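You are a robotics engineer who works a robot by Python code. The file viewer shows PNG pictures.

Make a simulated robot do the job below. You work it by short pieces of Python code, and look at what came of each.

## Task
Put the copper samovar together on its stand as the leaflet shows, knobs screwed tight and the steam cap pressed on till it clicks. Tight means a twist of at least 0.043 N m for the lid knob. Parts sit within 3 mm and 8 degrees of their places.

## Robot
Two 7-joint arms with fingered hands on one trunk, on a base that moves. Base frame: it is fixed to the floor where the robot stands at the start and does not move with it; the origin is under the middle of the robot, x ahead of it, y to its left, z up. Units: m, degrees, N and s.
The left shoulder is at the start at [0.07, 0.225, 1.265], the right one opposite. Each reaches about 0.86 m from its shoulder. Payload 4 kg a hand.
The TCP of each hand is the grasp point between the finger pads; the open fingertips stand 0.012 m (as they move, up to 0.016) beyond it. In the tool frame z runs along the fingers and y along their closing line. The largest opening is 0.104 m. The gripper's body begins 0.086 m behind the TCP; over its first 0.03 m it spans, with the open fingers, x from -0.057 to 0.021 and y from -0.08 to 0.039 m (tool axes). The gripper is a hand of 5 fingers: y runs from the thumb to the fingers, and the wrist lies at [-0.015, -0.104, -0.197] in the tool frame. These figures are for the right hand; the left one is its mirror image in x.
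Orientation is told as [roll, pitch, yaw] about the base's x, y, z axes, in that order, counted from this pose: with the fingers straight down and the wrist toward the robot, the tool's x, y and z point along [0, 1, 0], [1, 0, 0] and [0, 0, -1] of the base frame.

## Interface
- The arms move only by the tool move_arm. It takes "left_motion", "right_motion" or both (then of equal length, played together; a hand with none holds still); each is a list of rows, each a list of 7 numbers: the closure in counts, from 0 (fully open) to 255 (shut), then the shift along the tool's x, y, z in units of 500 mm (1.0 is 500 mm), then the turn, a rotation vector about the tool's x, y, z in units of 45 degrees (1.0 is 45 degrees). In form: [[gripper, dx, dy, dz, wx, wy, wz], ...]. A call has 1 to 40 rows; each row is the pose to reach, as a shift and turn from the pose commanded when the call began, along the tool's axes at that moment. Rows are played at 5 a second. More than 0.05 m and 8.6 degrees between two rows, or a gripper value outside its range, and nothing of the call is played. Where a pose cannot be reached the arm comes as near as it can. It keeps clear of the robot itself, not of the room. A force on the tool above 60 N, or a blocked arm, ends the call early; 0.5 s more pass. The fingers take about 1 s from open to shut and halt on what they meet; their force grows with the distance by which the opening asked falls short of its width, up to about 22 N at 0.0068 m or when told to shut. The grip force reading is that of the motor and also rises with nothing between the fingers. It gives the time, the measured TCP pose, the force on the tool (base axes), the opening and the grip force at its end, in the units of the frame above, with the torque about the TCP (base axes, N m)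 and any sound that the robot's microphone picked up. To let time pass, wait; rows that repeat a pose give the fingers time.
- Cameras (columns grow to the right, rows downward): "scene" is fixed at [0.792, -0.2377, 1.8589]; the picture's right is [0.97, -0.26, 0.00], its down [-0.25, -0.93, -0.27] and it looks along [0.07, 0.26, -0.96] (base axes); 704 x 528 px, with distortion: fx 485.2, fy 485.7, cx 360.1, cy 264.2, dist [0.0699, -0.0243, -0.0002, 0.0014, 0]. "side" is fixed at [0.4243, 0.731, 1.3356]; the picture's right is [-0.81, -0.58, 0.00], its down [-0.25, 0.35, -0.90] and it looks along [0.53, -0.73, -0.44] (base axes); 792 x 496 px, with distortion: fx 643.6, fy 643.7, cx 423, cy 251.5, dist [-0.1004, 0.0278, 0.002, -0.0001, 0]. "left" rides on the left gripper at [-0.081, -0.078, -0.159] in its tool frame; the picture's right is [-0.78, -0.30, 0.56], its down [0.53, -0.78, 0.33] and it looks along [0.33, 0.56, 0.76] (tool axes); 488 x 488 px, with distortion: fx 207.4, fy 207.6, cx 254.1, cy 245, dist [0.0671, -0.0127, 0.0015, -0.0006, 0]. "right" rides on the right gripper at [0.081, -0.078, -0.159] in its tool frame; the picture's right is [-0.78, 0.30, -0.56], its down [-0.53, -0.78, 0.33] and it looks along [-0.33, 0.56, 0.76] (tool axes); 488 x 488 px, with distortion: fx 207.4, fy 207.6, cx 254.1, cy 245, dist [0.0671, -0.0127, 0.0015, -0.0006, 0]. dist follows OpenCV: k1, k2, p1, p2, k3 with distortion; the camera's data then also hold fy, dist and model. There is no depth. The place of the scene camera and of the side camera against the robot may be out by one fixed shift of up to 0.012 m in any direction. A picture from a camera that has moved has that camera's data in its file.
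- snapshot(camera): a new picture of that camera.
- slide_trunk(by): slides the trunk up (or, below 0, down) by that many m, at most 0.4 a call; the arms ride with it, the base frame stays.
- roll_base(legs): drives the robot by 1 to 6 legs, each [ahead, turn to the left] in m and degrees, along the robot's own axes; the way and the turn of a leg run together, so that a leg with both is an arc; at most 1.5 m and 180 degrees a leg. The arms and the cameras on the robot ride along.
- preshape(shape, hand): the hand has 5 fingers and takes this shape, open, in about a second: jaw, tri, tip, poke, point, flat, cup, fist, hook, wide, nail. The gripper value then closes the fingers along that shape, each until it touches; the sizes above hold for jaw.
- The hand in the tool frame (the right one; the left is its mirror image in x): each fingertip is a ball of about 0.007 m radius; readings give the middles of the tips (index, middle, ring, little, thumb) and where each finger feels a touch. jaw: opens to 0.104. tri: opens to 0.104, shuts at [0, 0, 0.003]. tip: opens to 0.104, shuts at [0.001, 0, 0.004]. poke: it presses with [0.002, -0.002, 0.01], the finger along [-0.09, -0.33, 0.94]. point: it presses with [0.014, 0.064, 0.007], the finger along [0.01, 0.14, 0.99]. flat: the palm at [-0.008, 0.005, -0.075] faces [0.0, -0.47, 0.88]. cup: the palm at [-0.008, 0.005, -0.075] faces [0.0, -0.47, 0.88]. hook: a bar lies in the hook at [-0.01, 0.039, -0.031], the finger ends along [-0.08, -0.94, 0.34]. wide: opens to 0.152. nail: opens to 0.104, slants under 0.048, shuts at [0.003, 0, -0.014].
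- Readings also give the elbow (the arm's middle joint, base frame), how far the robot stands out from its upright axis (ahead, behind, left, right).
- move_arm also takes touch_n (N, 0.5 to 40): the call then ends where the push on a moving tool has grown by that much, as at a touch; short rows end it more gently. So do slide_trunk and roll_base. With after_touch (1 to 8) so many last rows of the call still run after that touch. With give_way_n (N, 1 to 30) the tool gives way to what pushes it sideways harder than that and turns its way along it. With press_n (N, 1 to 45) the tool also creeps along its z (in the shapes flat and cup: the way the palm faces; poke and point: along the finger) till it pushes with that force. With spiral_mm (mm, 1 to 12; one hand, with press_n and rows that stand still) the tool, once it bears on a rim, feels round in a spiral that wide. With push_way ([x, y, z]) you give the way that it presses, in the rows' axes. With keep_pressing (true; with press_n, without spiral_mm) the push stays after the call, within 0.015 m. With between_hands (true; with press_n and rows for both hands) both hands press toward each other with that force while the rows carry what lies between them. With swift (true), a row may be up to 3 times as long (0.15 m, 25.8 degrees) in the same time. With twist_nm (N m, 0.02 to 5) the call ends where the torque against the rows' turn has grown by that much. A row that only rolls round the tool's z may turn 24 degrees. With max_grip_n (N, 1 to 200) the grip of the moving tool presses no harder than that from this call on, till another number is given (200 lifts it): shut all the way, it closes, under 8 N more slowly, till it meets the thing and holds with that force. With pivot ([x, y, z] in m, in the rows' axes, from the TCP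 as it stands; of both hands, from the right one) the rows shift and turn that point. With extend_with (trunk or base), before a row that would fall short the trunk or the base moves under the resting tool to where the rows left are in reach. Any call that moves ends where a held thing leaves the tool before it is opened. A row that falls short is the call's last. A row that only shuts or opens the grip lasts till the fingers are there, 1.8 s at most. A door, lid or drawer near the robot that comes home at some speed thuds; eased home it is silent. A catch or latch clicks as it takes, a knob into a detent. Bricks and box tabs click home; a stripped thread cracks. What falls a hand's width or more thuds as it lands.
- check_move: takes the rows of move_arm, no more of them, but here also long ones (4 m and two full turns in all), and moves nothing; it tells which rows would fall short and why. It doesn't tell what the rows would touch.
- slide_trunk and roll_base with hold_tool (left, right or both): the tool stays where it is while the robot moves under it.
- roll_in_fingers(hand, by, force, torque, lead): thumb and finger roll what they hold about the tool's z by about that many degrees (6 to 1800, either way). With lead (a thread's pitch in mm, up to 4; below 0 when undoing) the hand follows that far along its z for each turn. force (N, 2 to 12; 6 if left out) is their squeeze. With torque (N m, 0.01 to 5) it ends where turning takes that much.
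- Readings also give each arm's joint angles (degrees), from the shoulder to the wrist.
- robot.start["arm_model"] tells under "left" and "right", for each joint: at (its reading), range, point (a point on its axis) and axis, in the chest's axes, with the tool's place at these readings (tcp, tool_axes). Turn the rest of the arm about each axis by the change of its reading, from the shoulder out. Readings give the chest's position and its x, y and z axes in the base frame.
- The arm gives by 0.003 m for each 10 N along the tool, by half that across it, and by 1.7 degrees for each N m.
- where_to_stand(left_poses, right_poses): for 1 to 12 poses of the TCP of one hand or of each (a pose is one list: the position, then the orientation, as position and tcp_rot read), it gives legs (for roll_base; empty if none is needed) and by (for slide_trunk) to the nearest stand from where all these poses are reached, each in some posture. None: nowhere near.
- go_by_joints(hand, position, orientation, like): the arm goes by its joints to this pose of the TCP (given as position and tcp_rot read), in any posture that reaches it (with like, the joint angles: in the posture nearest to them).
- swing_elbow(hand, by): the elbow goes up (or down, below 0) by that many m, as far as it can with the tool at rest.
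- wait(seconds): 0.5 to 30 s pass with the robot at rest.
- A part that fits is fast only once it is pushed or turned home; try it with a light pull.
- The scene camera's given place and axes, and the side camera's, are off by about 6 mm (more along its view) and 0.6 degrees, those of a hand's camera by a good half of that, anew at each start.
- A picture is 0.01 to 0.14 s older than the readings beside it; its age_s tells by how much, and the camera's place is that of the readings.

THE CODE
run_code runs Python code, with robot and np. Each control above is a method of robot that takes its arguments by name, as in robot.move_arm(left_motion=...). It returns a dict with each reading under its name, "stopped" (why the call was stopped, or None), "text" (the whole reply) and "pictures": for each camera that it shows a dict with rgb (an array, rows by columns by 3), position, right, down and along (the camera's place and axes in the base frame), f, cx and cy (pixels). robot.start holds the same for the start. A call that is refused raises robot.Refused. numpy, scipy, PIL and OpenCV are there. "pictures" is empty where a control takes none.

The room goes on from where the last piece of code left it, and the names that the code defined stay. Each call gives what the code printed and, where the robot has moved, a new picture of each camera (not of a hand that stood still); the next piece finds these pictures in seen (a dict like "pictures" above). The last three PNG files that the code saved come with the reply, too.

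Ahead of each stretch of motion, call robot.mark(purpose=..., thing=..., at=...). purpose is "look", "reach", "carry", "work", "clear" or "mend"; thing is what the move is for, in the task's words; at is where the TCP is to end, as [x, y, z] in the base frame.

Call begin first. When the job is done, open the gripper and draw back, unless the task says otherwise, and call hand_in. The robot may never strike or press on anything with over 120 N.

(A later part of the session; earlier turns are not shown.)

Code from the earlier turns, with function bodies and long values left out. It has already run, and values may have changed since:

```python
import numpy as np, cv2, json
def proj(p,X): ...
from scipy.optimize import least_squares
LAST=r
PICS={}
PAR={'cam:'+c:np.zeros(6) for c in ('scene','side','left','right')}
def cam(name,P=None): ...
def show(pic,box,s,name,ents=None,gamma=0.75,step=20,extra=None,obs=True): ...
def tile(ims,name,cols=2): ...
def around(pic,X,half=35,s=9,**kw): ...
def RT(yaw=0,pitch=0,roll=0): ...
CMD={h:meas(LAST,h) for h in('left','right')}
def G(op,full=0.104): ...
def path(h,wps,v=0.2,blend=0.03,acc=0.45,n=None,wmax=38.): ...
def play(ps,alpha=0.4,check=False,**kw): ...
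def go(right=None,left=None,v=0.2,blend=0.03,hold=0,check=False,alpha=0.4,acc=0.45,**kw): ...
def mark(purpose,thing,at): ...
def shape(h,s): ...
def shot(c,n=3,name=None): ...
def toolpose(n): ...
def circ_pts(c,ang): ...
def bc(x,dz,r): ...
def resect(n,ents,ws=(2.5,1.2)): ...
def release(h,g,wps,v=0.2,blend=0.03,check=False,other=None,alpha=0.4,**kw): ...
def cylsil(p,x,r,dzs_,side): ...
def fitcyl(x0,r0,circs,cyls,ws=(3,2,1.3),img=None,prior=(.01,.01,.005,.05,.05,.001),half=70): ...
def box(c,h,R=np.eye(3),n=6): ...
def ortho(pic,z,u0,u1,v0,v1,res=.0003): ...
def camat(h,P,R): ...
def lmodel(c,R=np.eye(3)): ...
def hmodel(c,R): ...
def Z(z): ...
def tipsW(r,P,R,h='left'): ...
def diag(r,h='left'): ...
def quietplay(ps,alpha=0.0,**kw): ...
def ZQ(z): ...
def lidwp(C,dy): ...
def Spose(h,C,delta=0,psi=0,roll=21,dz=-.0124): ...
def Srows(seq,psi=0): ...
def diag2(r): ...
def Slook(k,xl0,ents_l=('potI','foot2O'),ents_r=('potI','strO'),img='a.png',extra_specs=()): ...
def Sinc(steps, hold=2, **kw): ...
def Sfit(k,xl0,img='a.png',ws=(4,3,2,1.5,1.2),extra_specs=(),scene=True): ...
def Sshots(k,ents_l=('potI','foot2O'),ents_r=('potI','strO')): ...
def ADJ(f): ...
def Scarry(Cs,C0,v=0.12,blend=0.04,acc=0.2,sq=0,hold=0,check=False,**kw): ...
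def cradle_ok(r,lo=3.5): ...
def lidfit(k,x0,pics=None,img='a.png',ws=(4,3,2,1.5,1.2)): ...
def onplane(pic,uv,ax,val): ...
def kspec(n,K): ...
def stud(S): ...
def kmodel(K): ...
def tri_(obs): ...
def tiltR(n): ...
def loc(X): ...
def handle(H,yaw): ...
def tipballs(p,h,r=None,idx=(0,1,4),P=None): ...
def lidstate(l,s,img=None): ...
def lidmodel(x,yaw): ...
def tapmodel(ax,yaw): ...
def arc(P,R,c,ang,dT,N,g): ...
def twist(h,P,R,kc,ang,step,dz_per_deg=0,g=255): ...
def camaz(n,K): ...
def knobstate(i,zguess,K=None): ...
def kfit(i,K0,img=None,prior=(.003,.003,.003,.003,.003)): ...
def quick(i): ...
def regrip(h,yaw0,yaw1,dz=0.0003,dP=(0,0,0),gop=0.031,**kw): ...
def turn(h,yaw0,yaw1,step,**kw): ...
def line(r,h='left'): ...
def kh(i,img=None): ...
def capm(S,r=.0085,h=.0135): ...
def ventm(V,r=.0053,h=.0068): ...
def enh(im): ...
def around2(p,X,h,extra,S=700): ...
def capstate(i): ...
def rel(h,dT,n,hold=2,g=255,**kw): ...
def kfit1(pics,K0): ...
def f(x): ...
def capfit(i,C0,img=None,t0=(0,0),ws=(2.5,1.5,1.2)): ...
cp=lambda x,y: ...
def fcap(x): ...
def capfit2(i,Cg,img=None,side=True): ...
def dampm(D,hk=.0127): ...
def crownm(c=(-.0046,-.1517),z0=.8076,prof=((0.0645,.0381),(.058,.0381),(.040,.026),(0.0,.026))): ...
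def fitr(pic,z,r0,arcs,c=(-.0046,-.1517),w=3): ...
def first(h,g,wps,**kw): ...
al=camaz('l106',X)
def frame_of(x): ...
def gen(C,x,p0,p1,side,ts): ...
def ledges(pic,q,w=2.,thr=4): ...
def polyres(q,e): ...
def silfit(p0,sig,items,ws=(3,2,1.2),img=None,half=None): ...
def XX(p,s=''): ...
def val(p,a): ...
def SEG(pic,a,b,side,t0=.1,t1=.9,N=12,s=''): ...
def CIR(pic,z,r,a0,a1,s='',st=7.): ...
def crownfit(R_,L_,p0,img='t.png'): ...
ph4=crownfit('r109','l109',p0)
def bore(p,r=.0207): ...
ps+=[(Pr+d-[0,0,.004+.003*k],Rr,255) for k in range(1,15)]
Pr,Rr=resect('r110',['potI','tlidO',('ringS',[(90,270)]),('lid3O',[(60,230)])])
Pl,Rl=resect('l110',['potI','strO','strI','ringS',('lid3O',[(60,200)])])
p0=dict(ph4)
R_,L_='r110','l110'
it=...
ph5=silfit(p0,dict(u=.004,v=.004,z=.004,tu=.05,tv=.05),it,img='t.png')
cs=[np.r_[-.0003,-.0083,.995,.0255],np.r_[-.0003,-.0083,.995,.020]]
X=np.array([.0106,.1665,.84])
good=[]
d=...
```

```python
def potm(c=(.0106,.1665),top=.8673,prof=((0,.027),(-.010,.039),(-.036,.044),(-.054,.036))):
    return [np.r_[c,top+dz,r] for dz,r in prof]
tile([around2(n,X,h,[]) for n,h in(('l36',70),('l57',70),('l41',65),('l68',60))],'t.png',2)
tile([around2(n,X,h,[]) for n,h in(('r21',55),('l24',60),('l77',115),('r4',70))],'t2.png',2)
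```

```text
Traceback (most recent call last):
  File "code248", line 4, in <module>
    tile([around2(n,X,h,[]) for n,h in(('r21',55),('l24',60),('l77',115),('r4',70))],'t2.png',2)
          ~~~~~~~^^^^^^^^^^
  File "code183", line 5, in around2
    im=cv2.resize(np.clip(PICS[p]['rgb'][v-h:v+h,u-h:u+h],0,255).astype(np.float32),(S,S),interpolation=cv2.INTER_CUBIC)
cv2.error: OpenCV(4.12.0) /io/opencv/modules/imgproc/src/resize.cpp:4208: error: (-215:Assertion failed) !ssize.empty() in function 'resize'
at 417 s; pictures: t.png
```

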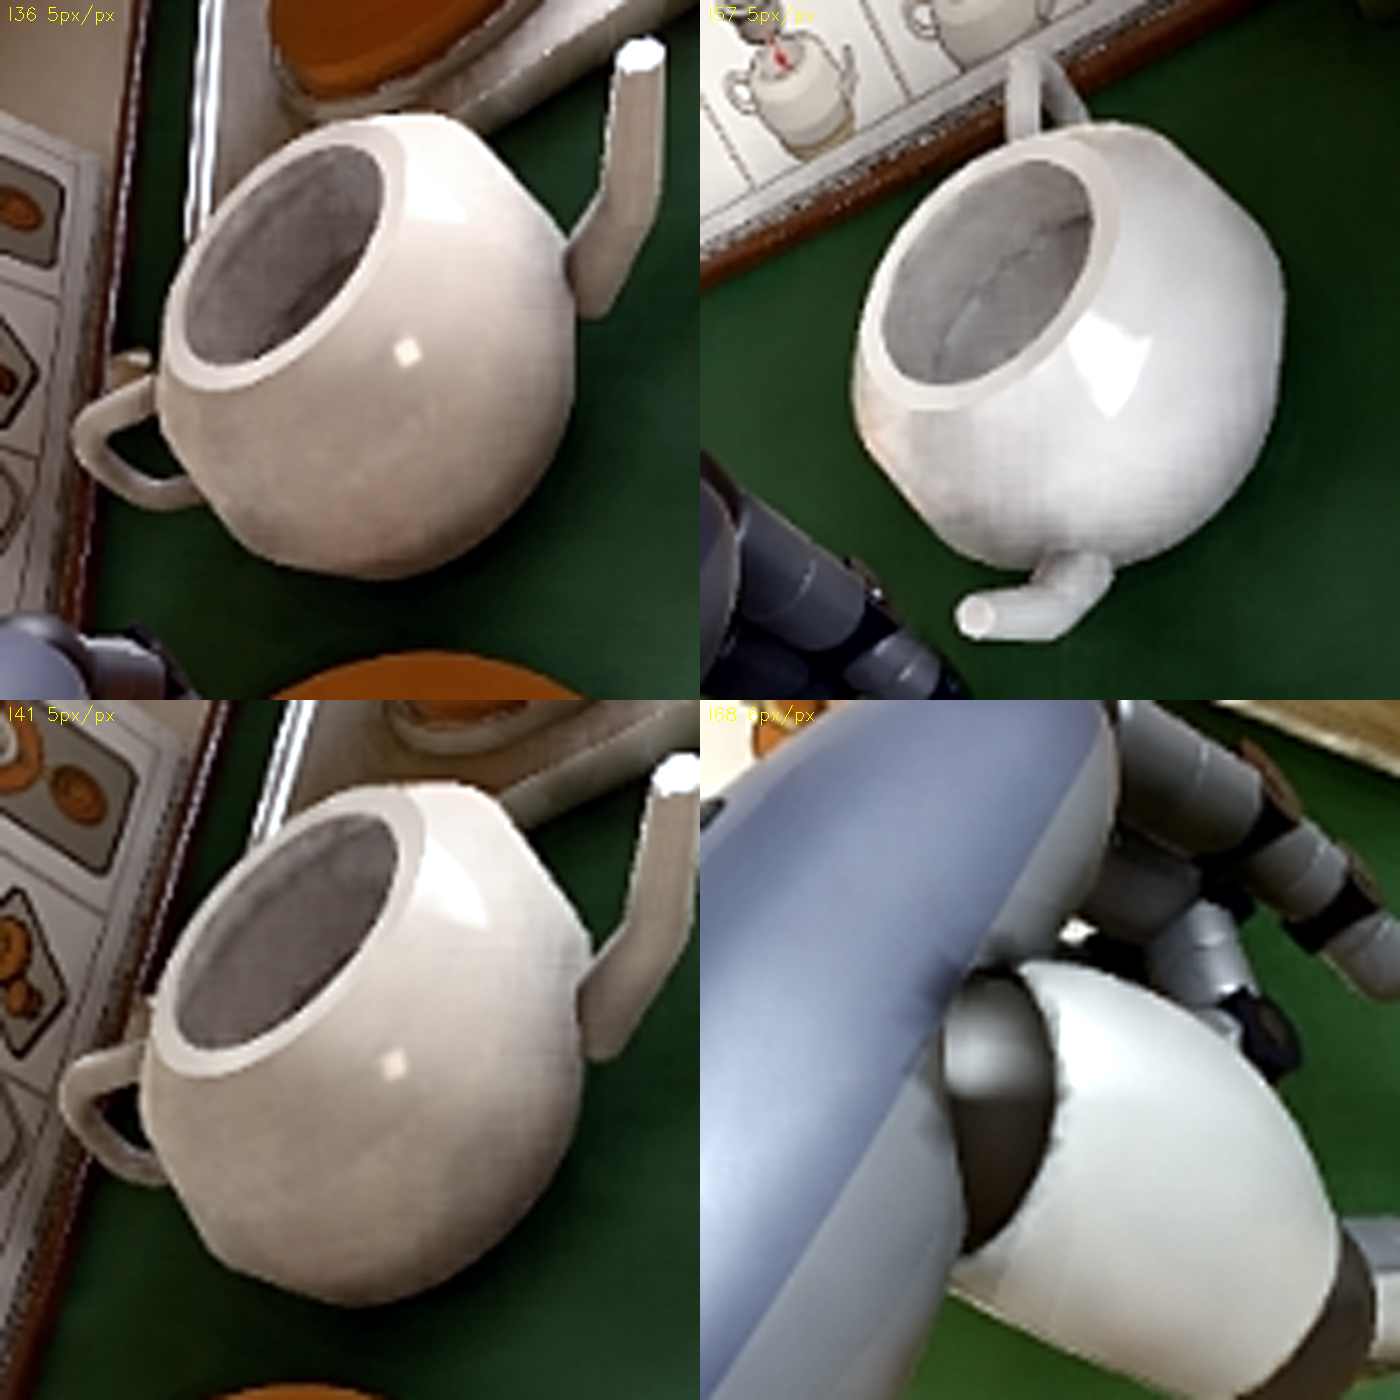

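```python
from scipy.spatial import ConvexHull
AA=np.radians(np.arange(0,360,3))
def hull(C,x,prof):
    Q=np.concatenate([circ_pts(bc(x,z,r),AA) for z,r in prof]);q=proj(C,Q);h=ConvexHull(q).vertices;return q[h],Q[h]
def hullres(q,e):
    t=np.roll(q,-1,0)-q;n=np.c_[t[:,1],-t[:,0]];n/=np.linalg.norm(n,axis=1)[:,None]+1e-12
    return ((e[:,None]-q[None])*n[None]).sum(2).max(1)
def resamp(q,st=2.5):
    qq=np.r_[q,q[:1]];s=np.r_[0,np.cumsum(np.linalg.norm(np.diff(qq,axis=0),axis=1))];u=np.arange(0,s[-1],st);return np.c_[np.interp(u,s,qq[:,0]),np.interp(u,s,qq[:,1])]
def hullfit(p0,sig,prof,views,items=(),ws=(4,2.5,1.2),img=None,thr=6):
    """views: {pic: keep(q,p,C)->mask or None}"""
    keys=list(sig);v0=np.array([p0[k] for k in keys]);sg=np.array([sig[k] for k in keys]);v=v0.copy();Cs={n:cam(n) for n in list(views)+[i[0] for i in items]}
    def P(v): d=dict(p0);d.update(zip(keys,v));return d
    pf=lambda d:[(val(d,z),val(d,r)) for z,r in prof]
    for w in ws:
        d=P(v);E={}
        for n,keep in views.items():
            e=ledges(n,resamp(hull(Cs[n],XX(d),pf(d))[0]),w,thr);E[n]=e[keep(e,d,Cs[n])] if keep else e
        E2=[ledges(i[0],proj(Cs[i[0]],i[1](d,Cs[i[0]])),min(w,2.5)) for i in items]
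        def f(v):
            d=P(v);return np.concatenate([hullres(hull(Cs[n],XX(d),pf(d))[0],e) for n,e in E.items() if len(e)]+[polyres(proj(Cs[i[0]],i[1](d,Cs[i[0]])),e) for i,e in zip(items,E2) if len(e)]+[.5*(v-v0)/sg])
        s=least_squares(f,v,loss='cauchy',f_scale=.4 if w<3 else 1.,x_scale=np.minimum(sg,.02),diff_step=None);v=s.x
    sd=np.sqrt(np.diag(np.linalg.inv(s.jac.T@s.jac)))*.6;d=P(v)
    print({k:('%.1f+-%.1f'%((np.degrees(a),np.degrees(b)) if k[0]=='t' else (a*1e3,b*1e3))) for k,a,b in zip(keys,v,sd)})
    print([(n,len(e),round(float(np.median(hullres(hull(Cs[n],XX(d),pf(d))[0],e))),2)) for n,e in E.items() if len(e)],[(i[0],len(e),round(float(np.median(polyres(proj(Cs[i[0]],i[1](d,Cs[i[0]])),e))),2)) for i,e in zip(items,E2) if len(e)])
    if img:
        ims=[]
        for n in list(Cs)[:6]:
            q,Q=hull(Cs[n],XX(d),pf(d));m=(q.min(0)+q.max(0))/2;hf=int(max((q.max(0)-q.min(0)).max()/2*1.45,25));sc=(700 if len(Cs)<5 else 500)/(2*hf)
            box=(int(m[0])-hf,int(m[1])-hf,int(m[0])+hf,int(m[1])+hf);im=show(n,box,sc,None,ents=[],extra=[Q]+[i[1](d,Cs[n]) for i in items if i[0]==n],step=20)
            for u,vv in np.concatenate([E.get(n,np.zeros((0,2)))]+[e for i,e in zip(items,E2) if i[0]==n]): cv2.circle(im,(int(round((u-max(box[0],0)+.5)*sc-.5)),int(round((vv-max(box[1],0)+.5)*sc-.5))),2,(255,0,255),1)
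            ims.append(im)
        tile(ims,img,2 if len(ims)<5 else 3)
    return d
PP=[(0,'r0'),('z1','r1'),('z2','r2'),('z3','r3')]
p0=dict(u=.0106,v=.1665,z=.8673,r0=.027,z1=-.011,r1=.039,z2=-.036,r2=.044,z3=-.056,r3=.032,ri=.0227)
vs=['l36','l57','l41','s102','l110','c103']
pt=hullfit(p0,dict(u=.001,v=.001,z=.001,r0=.002,z1=.005,r1=.004,z2=.006,r2=.004,z3=.006,r3=.005,ri=.001),PP,{n:None for n in vs},[CIR(n,0,'ri',0,355) for n in vs],img='t.png')
```

```text
{'u': '10.6+-0.1', 'v': '166.5+-0.1', 'z': '867.3+-0.1', 'r0': '28.0+-0.1', 'z1': '-10.2+-0.3', 'r1': '39.0+-0.2', 'z2': '-33.8+-0.3', 'r2': '43.9+-0.1', 'z3': '-55.8+-0.4', 'r3': '34.9+-0.3', 'ri': '22.8+-0.1'}
[('l36', 112, -0.06), ('l57', 111, -0.01), ('l41', 113, 0.02), ('s102', 77, 0.12), ('l110', 68, 0.02), ('c103', 45, 0.02)] [('l36', 50, 0.01), ('l57', 50, 0.04), ('l41', 50, 0.01), ('s102', 50, -0.04), ('l110', 50, -0.02), ('c103', 50, -0.01)]
at 417 s; pictures: t.png
```

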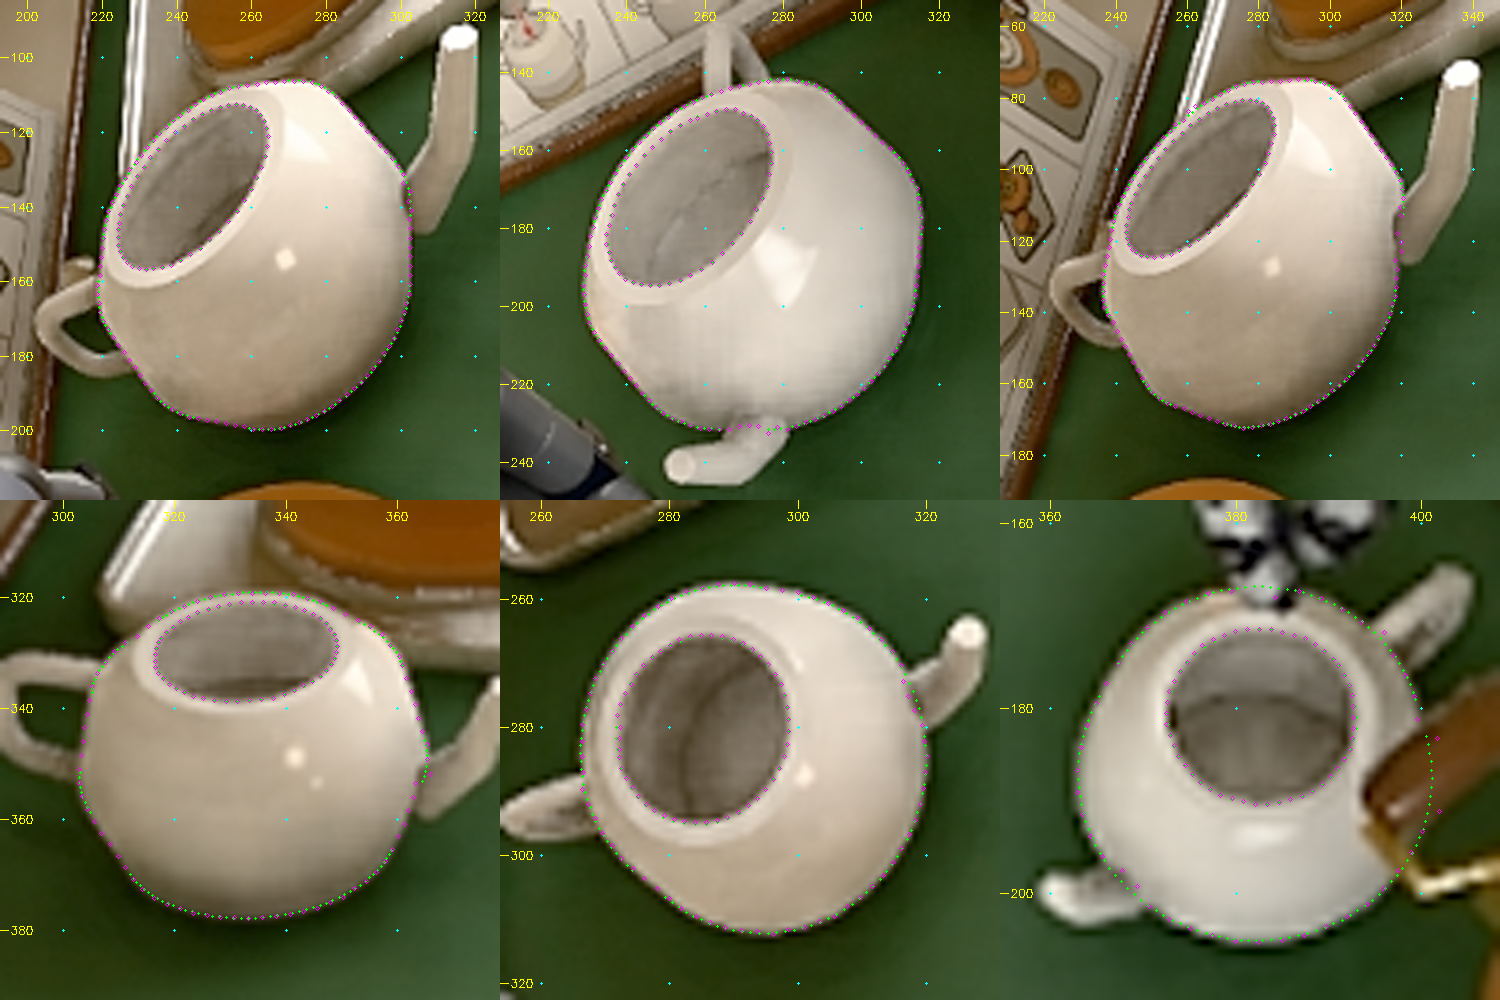

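```python
obs={'l36':(315.6,94.6),'l57':(253.6,241),'l41':(336.5,73),'l110':(326.3,265.3),'c103':(360.6,198.2)}
s=least_squares(lambda x:np.concatenate([proj(cam(n),x)-q for n,q in obs.items()]),[-.056,.166,.863]);sp=s.x
print((sp*1e3).round(1),s.fun.round(1),'heading',np.degrees(np.arctan2(sp[1]-.1665,sp[0]-.0106)))
SPOUT=(np.hypot(sp[1]-.1665,sp[0]-.0106),sp[2]-.8673)
c=Pl+[0,0,.0323]
cs=[np.r_[c+[0,0,val(pt,z)],val(pt,r)] for z,r in PP]
tile([around2('s102',Pl+[0,0,.03],60,cs),around2('r106',Pl+[0,0,.03],70,cs)],'t.png',2)
```

```text
[-55.2 165.7 863.5] [-0.1 -0.3 -0.3 -0.3  0.   0.3  0.1  0.2  0.   1.5] heading -179.3441182239502
at 417 s; pictures: t.png
```

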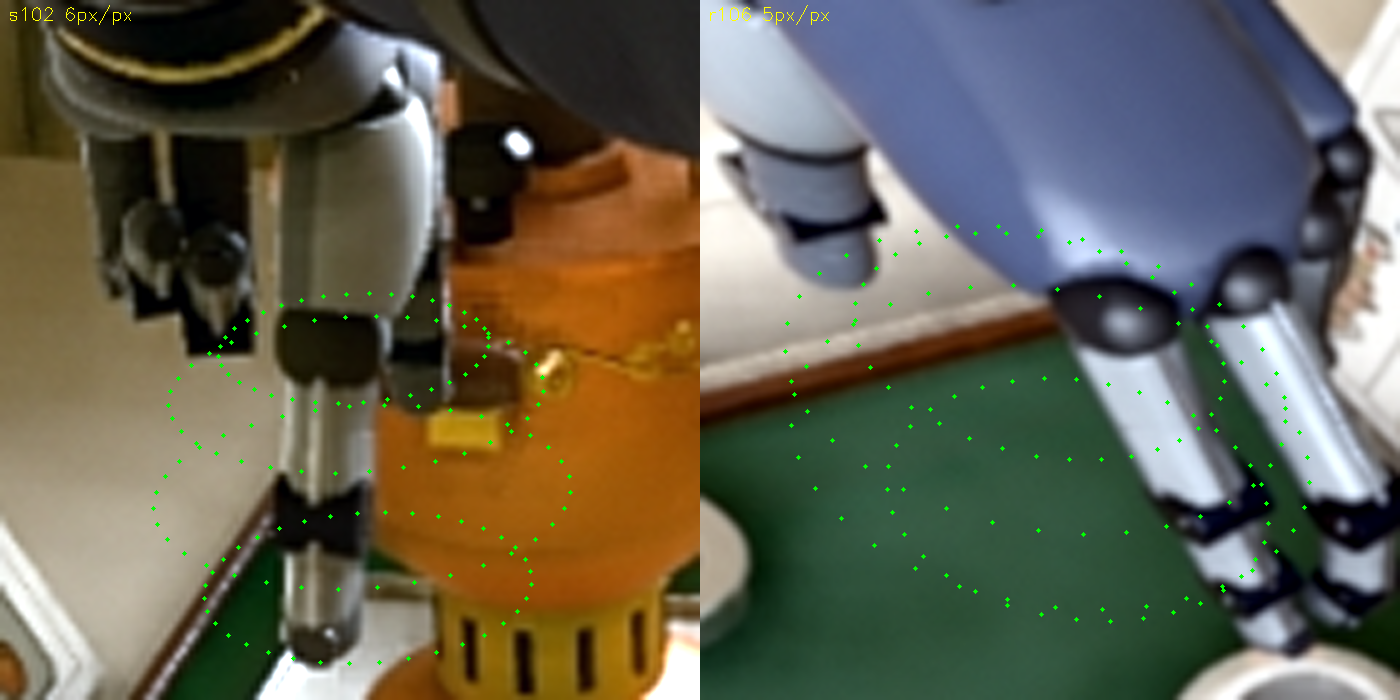

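```python
def toolgrid(P,R,x,ys,zs):
    return [np.array([P+R@[x,y,z] for y in np.linspace(ys[0],ys[-1],30)]) for z in zs]+[np.array([P+R@[x,y,z] for z in np.linspace(zs[0],zs[-1],30)]) for y in ys]
g=toolgrid(Pr,Rr,-.027,[-.02,0,.02,.04],[-.06,-.04,-.03,-.02])
P3,R3=toolpose('r103')
g3=toolgrid(P3,R3,-.027,[-.02,0,.02,.04],[-.06,-.04,-.03,-.02])
gl=toolgrid(Pl,Rl,.027,[-.02,0,.02,.04],[-.06,-.04,-.03,-.02])
ims=[show('l110',(90,20,230,160),5,None,ents=[],extra=g),show('l110',(90,20,230,160),5,None,ents=[]),around('s102',Pl+[0,0,.04],45,7.7,extra=gl),around('s106',toolpose('r106')[0]+[0,0,.04],45,7.7,extra=toolgrid(*toolpose('r106'),-.027,[-.02,0,.02,.04],[-.06,-.04,-.03,-.02]))]
tile(ims,'t.png',2)
```

```text
at 417 s; pictures: t.png
```

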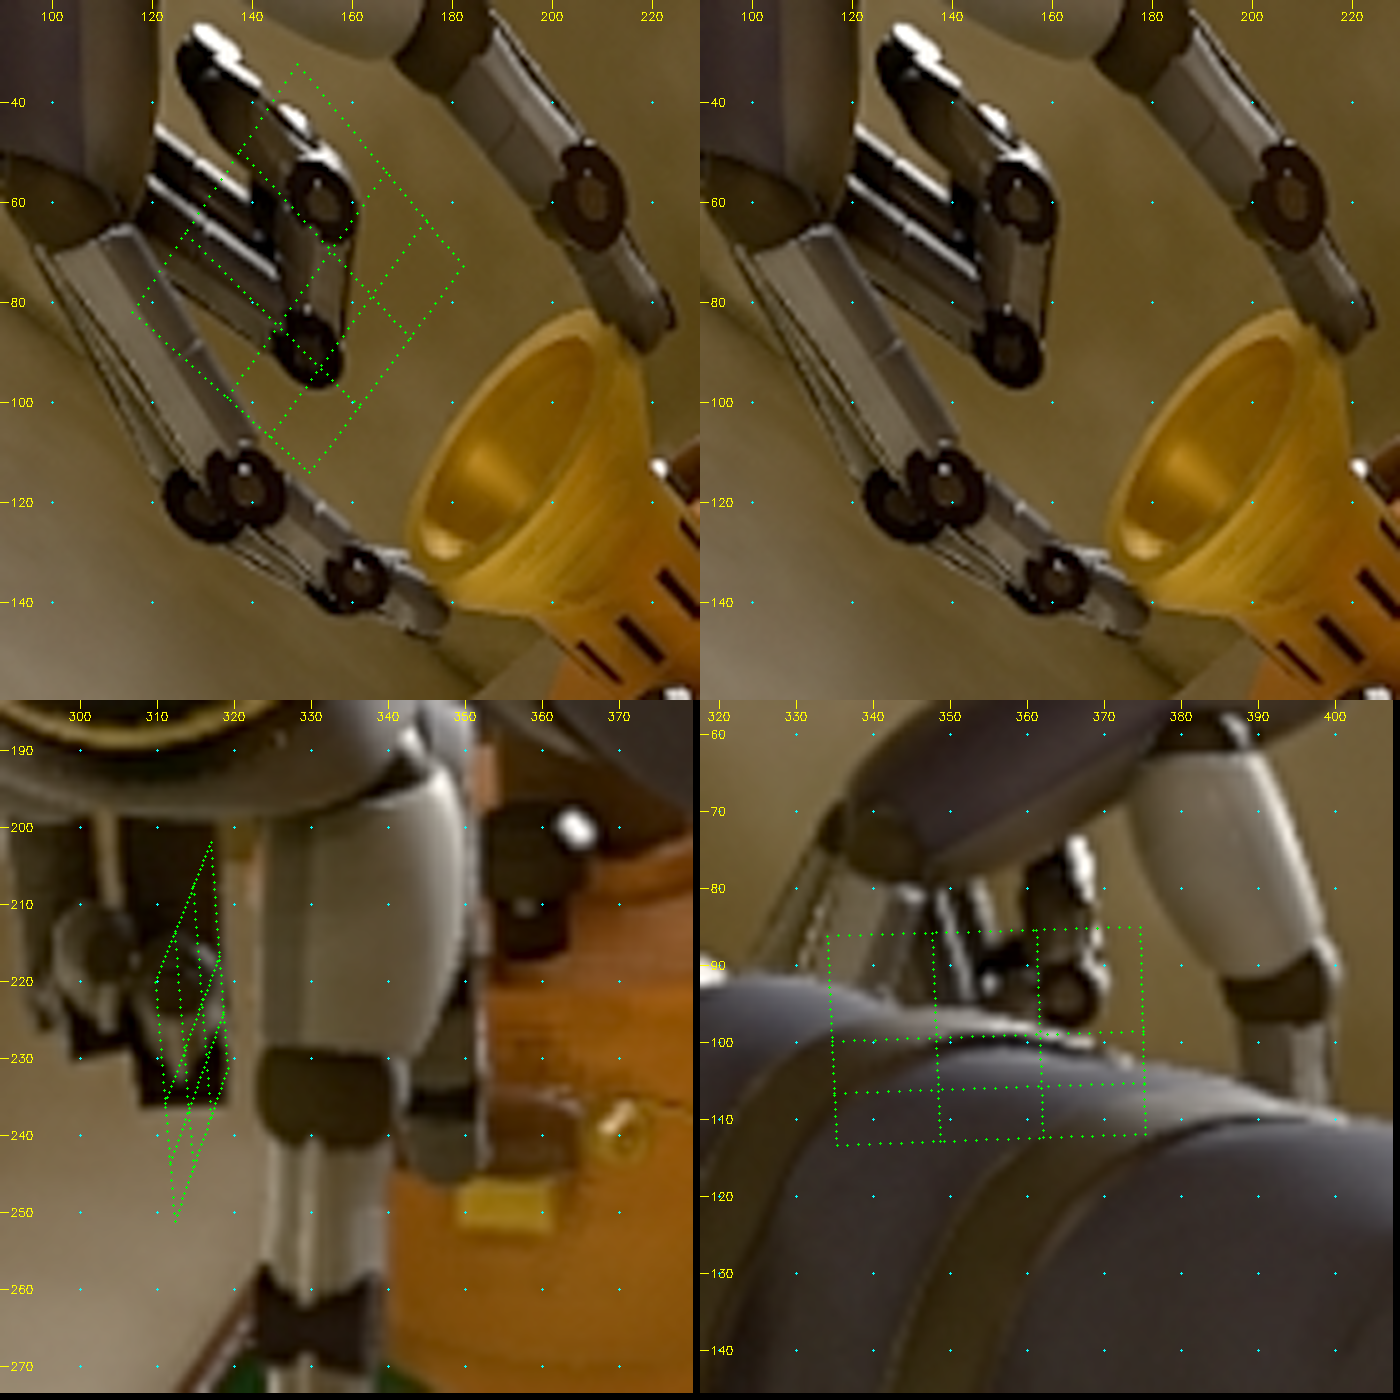

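```python
CMD['right']=(Pr,Rr)
Pp=np.array([-.05,-.205,1.03])
wr=[(Pr+[0,0,.032],Rr,G(.098)),((-.03,-.13,1.09),RT(45,0,0),G(.07)),(Pp,RT(70,0,0),G(.035))]
mark('clear','crown',Pp)
r=release('right',G(.096),wr,v=.18,blend=.02,max_grip_n=200)
shot('right',3,'r111');shot('left',3,'l111');shot('scene',3,'c111')
Pr,Rr=resect('r111',['tlidO','ringS',('lid3O',[(170,300)])])
Pl,Rl=resect('l111',['potI','strO','strI','ringS',('lid3O',[(60,200)])])
p0=dict(ph5);it=[]
for n in ('r111','l111','c111'):
    a=camaz(n,XX(p0));it+=[CIR(n,0,'R',a+115,a+245) if n!='c111' else CIR(n,0,'R',0,355),CIR(n,0,'Ri',a-175,a+175)]
    if n!='c111':
        for sd in (1,-1): it+=[SEG(n,('zn','rn'),('H','rb'),sd,.1,.7),SEG(n,('zb','R'),('zn','rn'),sd,.15,.85)]
pcr=silfit(p0,dict(u=.004,v=.004,z=.004,tu=.05,tv=.05),it,img='t.png')
```

```text
right miss mm [1.5 0.9 1.6] deg [ 0.05 -0.44  0.3 ]
t 421.0 stopped: None
   right joints allow a turn about the tool's z of: [180.0, -150.0]
right P [ -48.5 -204.1 1031.6] ypr [70.3 -0.2 -0.4] F [-0.4 -0.4 -0.1] M [-0.02  0.01 -0.03] open 0.0353 grip 0.0 tri q [38.4, 47.9, -22.8, 101.3, 84.2, -87.4, -38.0]
r111 tool [ -48.3 -204.6 1029.3] [70.29 -0.22 -0.33] corr [-0.1 -0.2 -1.2]
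l111 tool [-15.3 207.  998.4] [-79.99   0.45  -0.42] corr [-0.7  0.1  0.4]
{'u': '-0.4+-0.1', 'v': '-8.4+-0.1', 'z': '1058.4+-0.1', 'tu': '0.1+-0.2', 'tv': '0.1+-0.2'}
[('r111', 17, 0.07), ('r111', 44, 0.12), ('r111', 12, 0.39), ('r111', 11, -0.21), ('r111', 12, 0.1), ('r111', 12, -0.06), ('l111', 18, 0.35), ('l111', 48, 0.02), ('l111', 12, 0.13), ('l111', 12, 0.05), ('l111', 12, 0.19), ('l111', 12, 0.06), ('c111', 50, -0.09), ('c111', 49, 0.04)]
at 421 s; pictures: scene, right, side, t.png
```

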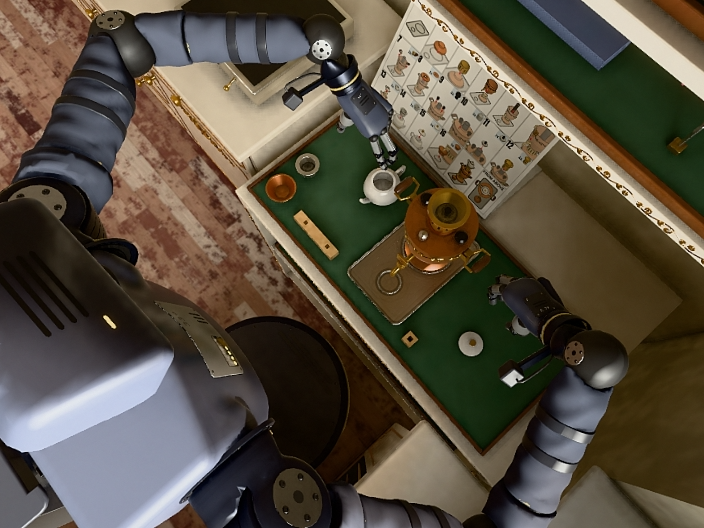

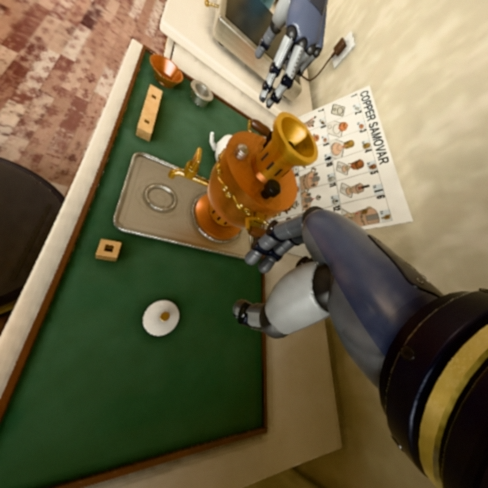

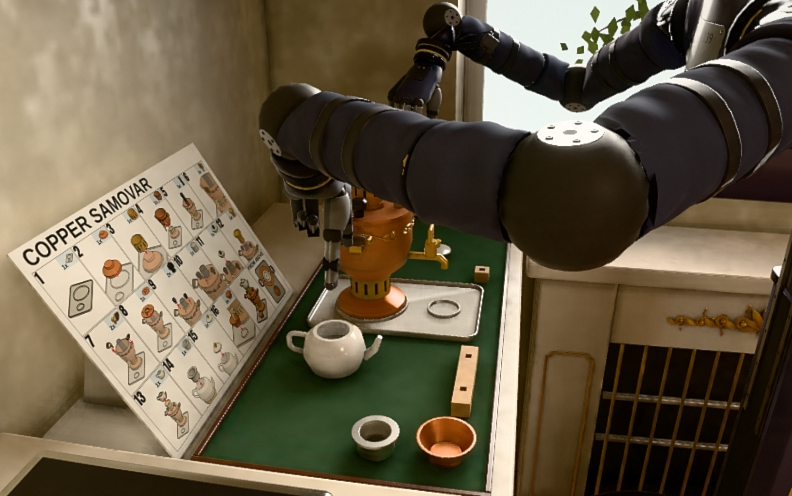

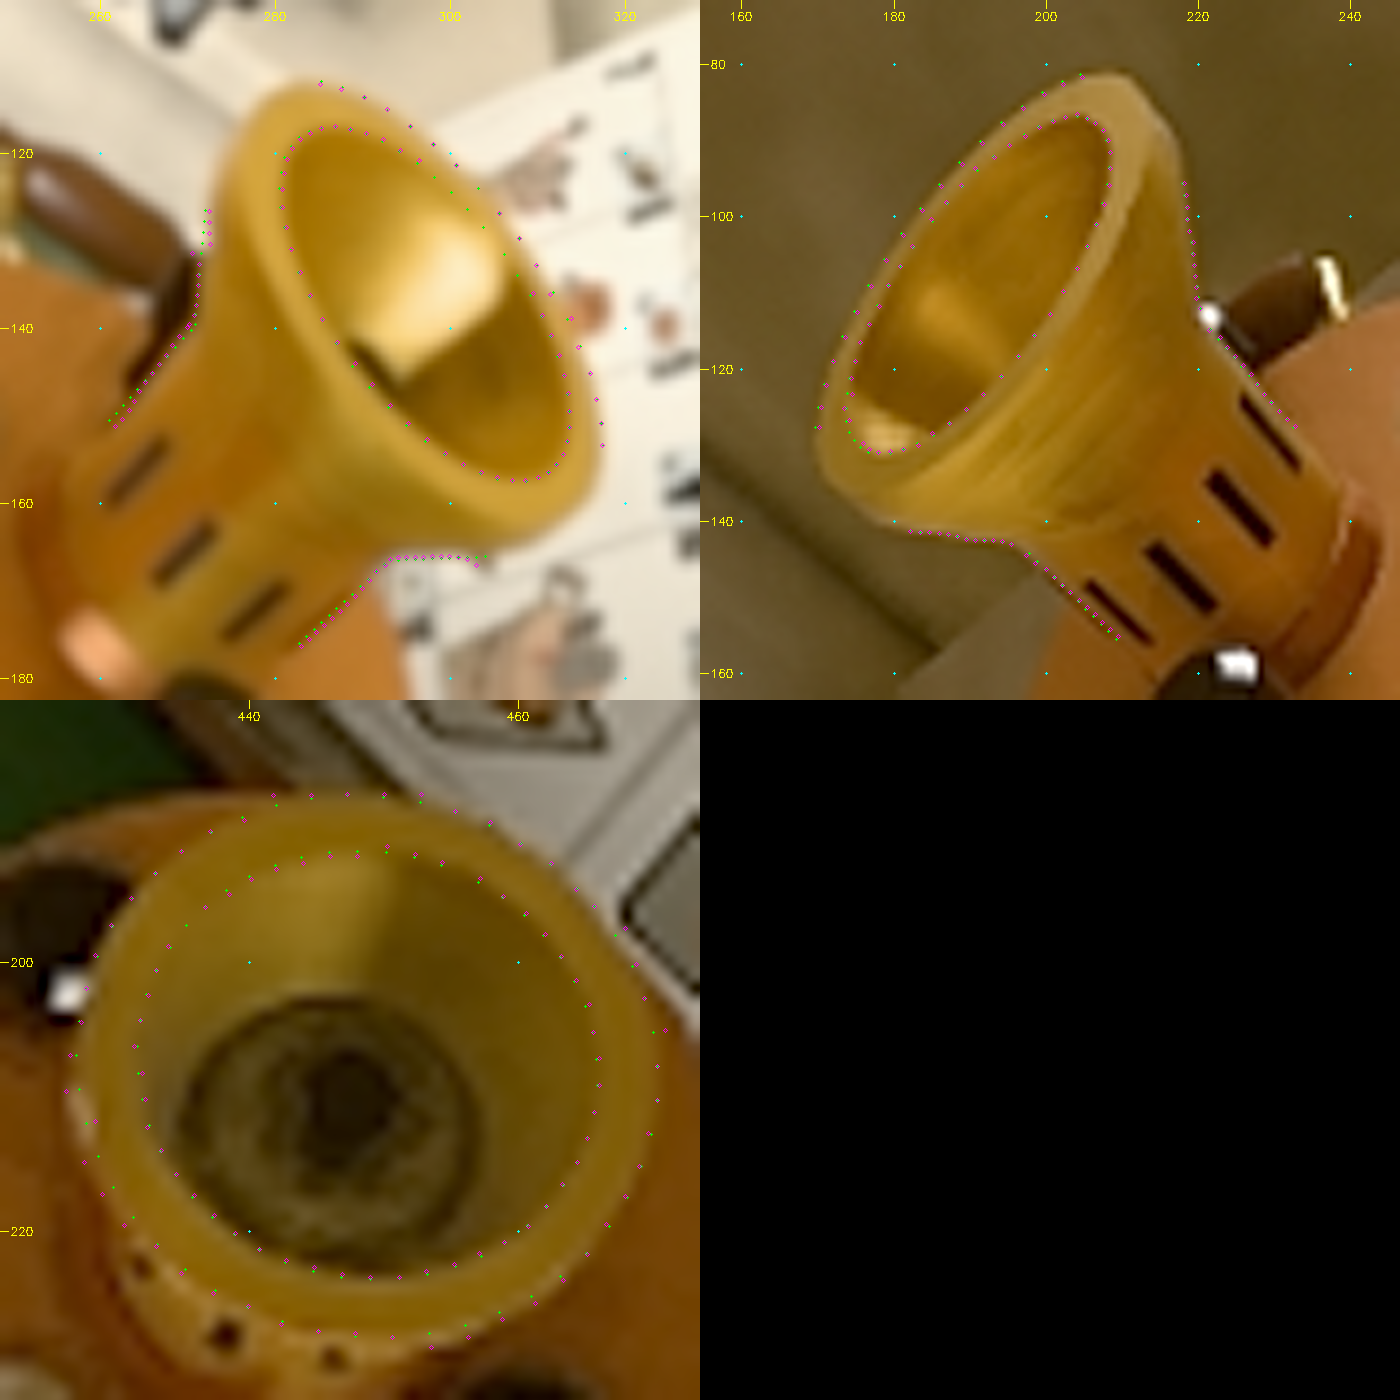

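```python
CMD['right']=(Pr,Rr)
PAR['c:crown2O']=np.r_[pcr['u'],pcr['v'],pcr['z'],.0381];PAR['c:crown2I']=np.r_[pcr['u'],pcr['v'],pcr['z'],.0302]
Rg=RT(-89.3,0,0);Pg=np.array([.0093,.1665,.8350])
mark('reach','teapot',Pg)
shape('left','jaw')
CMD['left']=(Pl,Rl)
r=go(left=[((.003,.200,.935),RT(-86),0),(Pg+[0,.001,.05],Rg,0),(Pg+[0,0,.022],Rg,0)],v=.15,blend=.015,alpha=0.)
shot('left',3,'l112');shot('side',3,'s112')
Pl,Rl=resect('l112',[('potI',[(150,330)]),'strO','strI','ringS'])
print(LAST['left_fingertips'])
tile([around('l112',np.array([.0106,.1665,.85]),90,4,ents=['potI'],extra=tipballs('l112','left',idx=(0,1,2,3,4),P=(Pl,Rl))),around('s112',np.array([.0106,.1665,.86]),70,5,extra=tipballs('s112','left',idx=(0,1,2,3,4),P=(Pl,Rl)))],'t.png',2)
```

```text
left jaw 0.0972 [[-0.0059, 0.0576, 0.0038], [0.0118, 0.0602, 0.0042], [0.0283, 0.0539, 0.0009], [0.0431, 0.0486, -0.0155], [0.0001, -0.0591, 0.0014]]
left miss mm [ 1.2  1.2 -1.1] deg [-0.1 -0.   0.1]
t 424.1 stopped: None
   left joints allow a turn about the tool's z of: [60.0, -230.0]
left P [ 10.5 167.7 855.9] ypr [-89.2  -0.1   0. ] F [-0.7  0.8  0.2] M [ 0.01 -0.03  0.02] open 0.0972 grip 0.1 jaw q [62.7, 31.2, -80.1, 65.4, 106.1, -58.7, -69.5]
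l112 tool [ 10.3 167.2 855.5] [-89.42   0.08   0.04] corr [-0.6  0.7 -0.9]
[[-0.0059, 0.0576, 0.0038], [0.0118, 0.0602, 0.0042], [0.0282, 0.0603, -0.0013], [0.0428, 0.0547, -0.0186], [0.0001, -0.0591, 0.0014]]
at 424 s; pictures: scene, left, side, t.png
```

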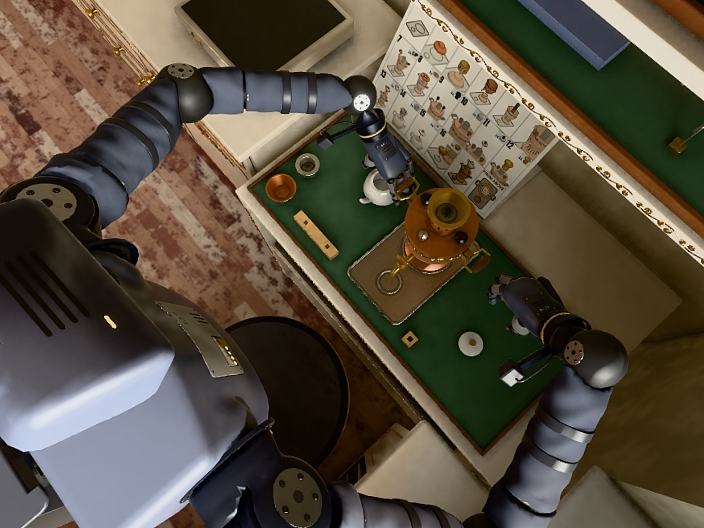

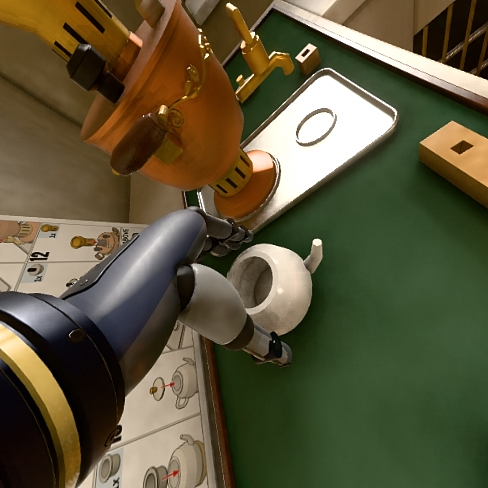

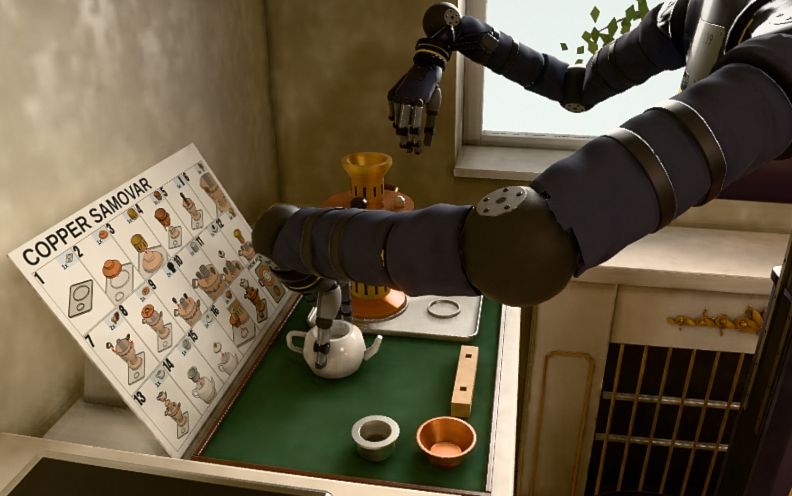

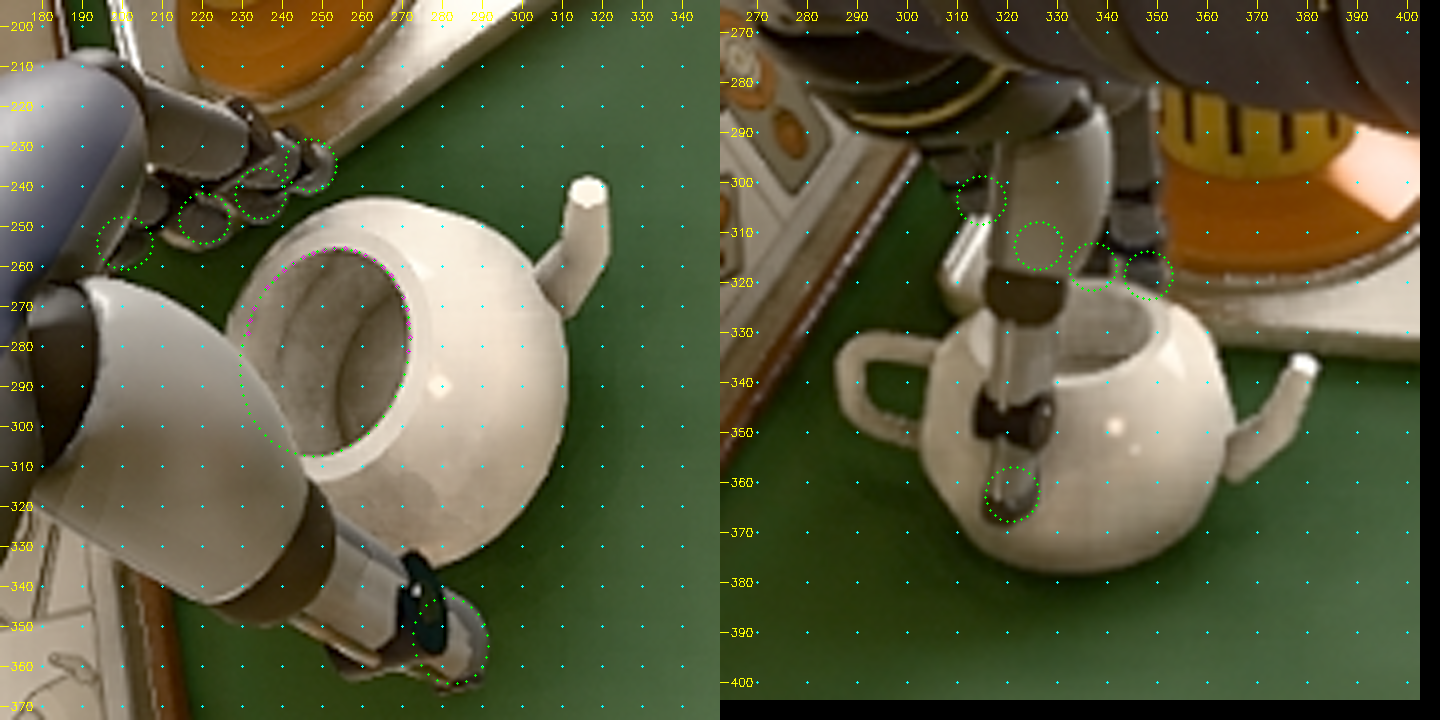

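```python
CMD['left']=(Pl,Rl)
Pg=np.array([.0091,.1665,.8359])
ps=path('left',[(Pg,Rg,0)],v=.08)
ps+=[(Pg,Rg,G(.094)),(Pg,Rg,G(.076))]
r=play({'left':ps},0.0,max_grip_n=20)
print(r['left_fingertips'],r.get('left_touch'))
shot('left',3,'l113');shot('side',3,'s113')
Pl,Rl=resect('l113',['ringS','strO',('ringB',[(100,200)]),('lid3O',[(80,170)])])
p0=dict(pt)
q=hullfit(p0,dict(u=.003,v=.003,z=.002,tu=.03,tv=.03),PP,{'l113':None,'s113':None},[CIR('l113',0,'ri',150,330),CIR('s113',0,'ri',160,330)],img='t.png',ws=(2.5,1.5))
```

```text
left miss mm [ 0.6 -1.4  0.7] deg [-0.1 -0.   0.1]
t 428.7 stopped: None
   left_mean force: [-0.35, 0.23, 0.19]
   left_touch: [[-0.0051, 0.0466, 0.0025], [0.0104, 0.0455, 0.0022], -, -, [-0.0002, -0.0408, 0.0024]]
   right_mean force: [0.2, 0.04, -0.19]
   left joints allow a turn about the tool's z of: [50.0, -30.0]
left P [  9.7 165.1 836.6] ypr [-89.2  -0.1   0. ] F [ 0.  -0.4 -0.3] M [0.   0.   0.04] open 0.0859 grip 20.3 jaw q [60.9, 29.8, -79.7, 63.0, 105.9, -57.8, -71.6]
[[-0.0061, 0.0501, 0.0038], [0.0125, 0.0503, 0.0044], [0.0287, 0.0473, 0.0], [0.0431, 0.0472, -0.0152], [-0.0002, -0.046, 0.0044]] [[-0.0051, 0.0466, 0.0025], [0.0104, 0.0455, 0.0022], None, None, [-0.0002, -0.0408, 0.0024]]
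l113 tool [  9.4 162.9 836.9] [-89.28  -0.18  -0.12] corr [ 1.  -1.5 -0. ]
Traceback (most recent call last):
  File "code254", line 10, in <module>
    q=hullfit(p0,dict(u=.003,v=.003,z=.002,tu=.03,tv=.03),PP,{'l113':None,'s113':None},[CIR('l113',0,'ri',150,330),CIR('s113',0,'ri',160,330)],img='t.png',ws=(2.5,1.5))
  File "code249", line 12, in hullfit
    keys=list(sig);v0=np.array([p0[k] for k in keys]);sg=np.array([sig[k] for k in keys]);v=v0.copy();Cs={n:cam(n) for n in list(views)+[i[0] for i in items]}
                                ~~^^^
KeyError: 'tu'
at 429 s; pictures: scene, left, side
```

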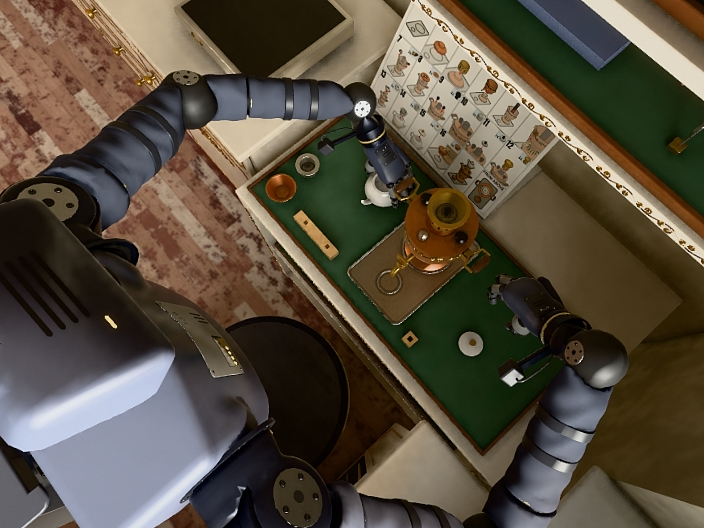

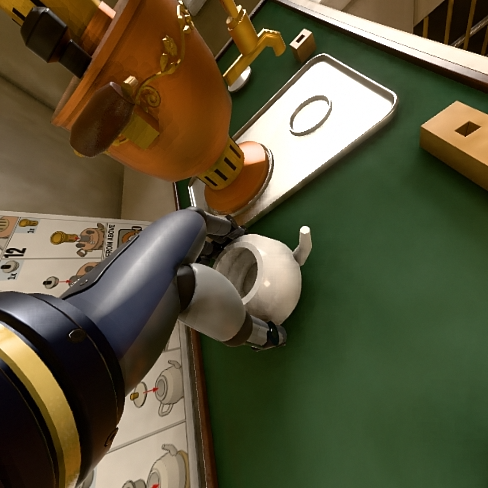

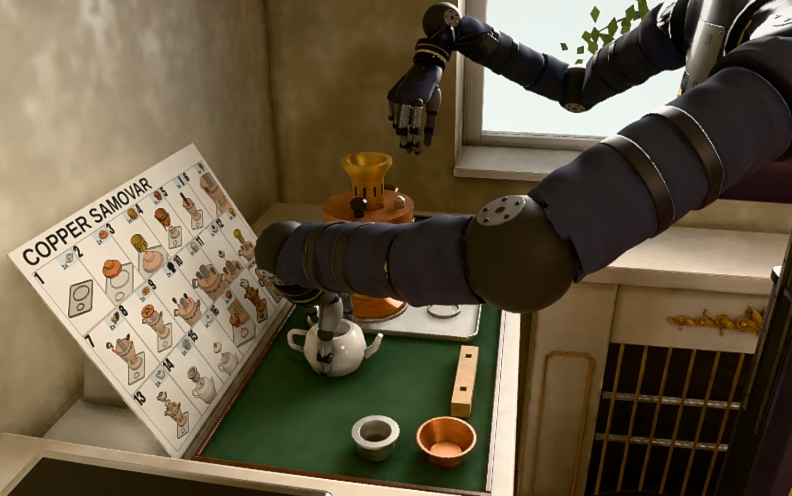

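```python
pt.update(tu=0.,tv=0.)
p0=dict(pt);p0.update(v=.162)
q=hullfit(p0,dict(u=.003,v=.004,z=.002,tu=.03,tv=.03),PP,{'l113':None,'s113':None},[CIR('l113',0,'ri',150,330),CIR('s113',0,'ri',160,330)],img='t.png',ws=(4,2.5,1.5))
Pl,Rl=resect('l113',['ringS',('ringB',[(100,200)])])
print(Rl.T@(XX(q)[:3]-Pl)*1e3)
```

```text
{'u': '11.1+-0.2', 'v': '158.7+-0.3', 'z': '867.1+-0.3', 'tu': '0.0+-0.3', 'tv': '-0.2+-0.5'}
[('l113', 86, 0.06), ('s113', 68, 0.32)] [('l113', 24, -0.18), ('s113', 17, 0.05)]
l113 tool [  9.7 162.5 836.8] [-89.26  -0.22  -0.13] corr [ 1.4 -1.7 -0.1]
[  1.3736   3.9999 -30.2947]
at 429 s; pictures: t.png
```

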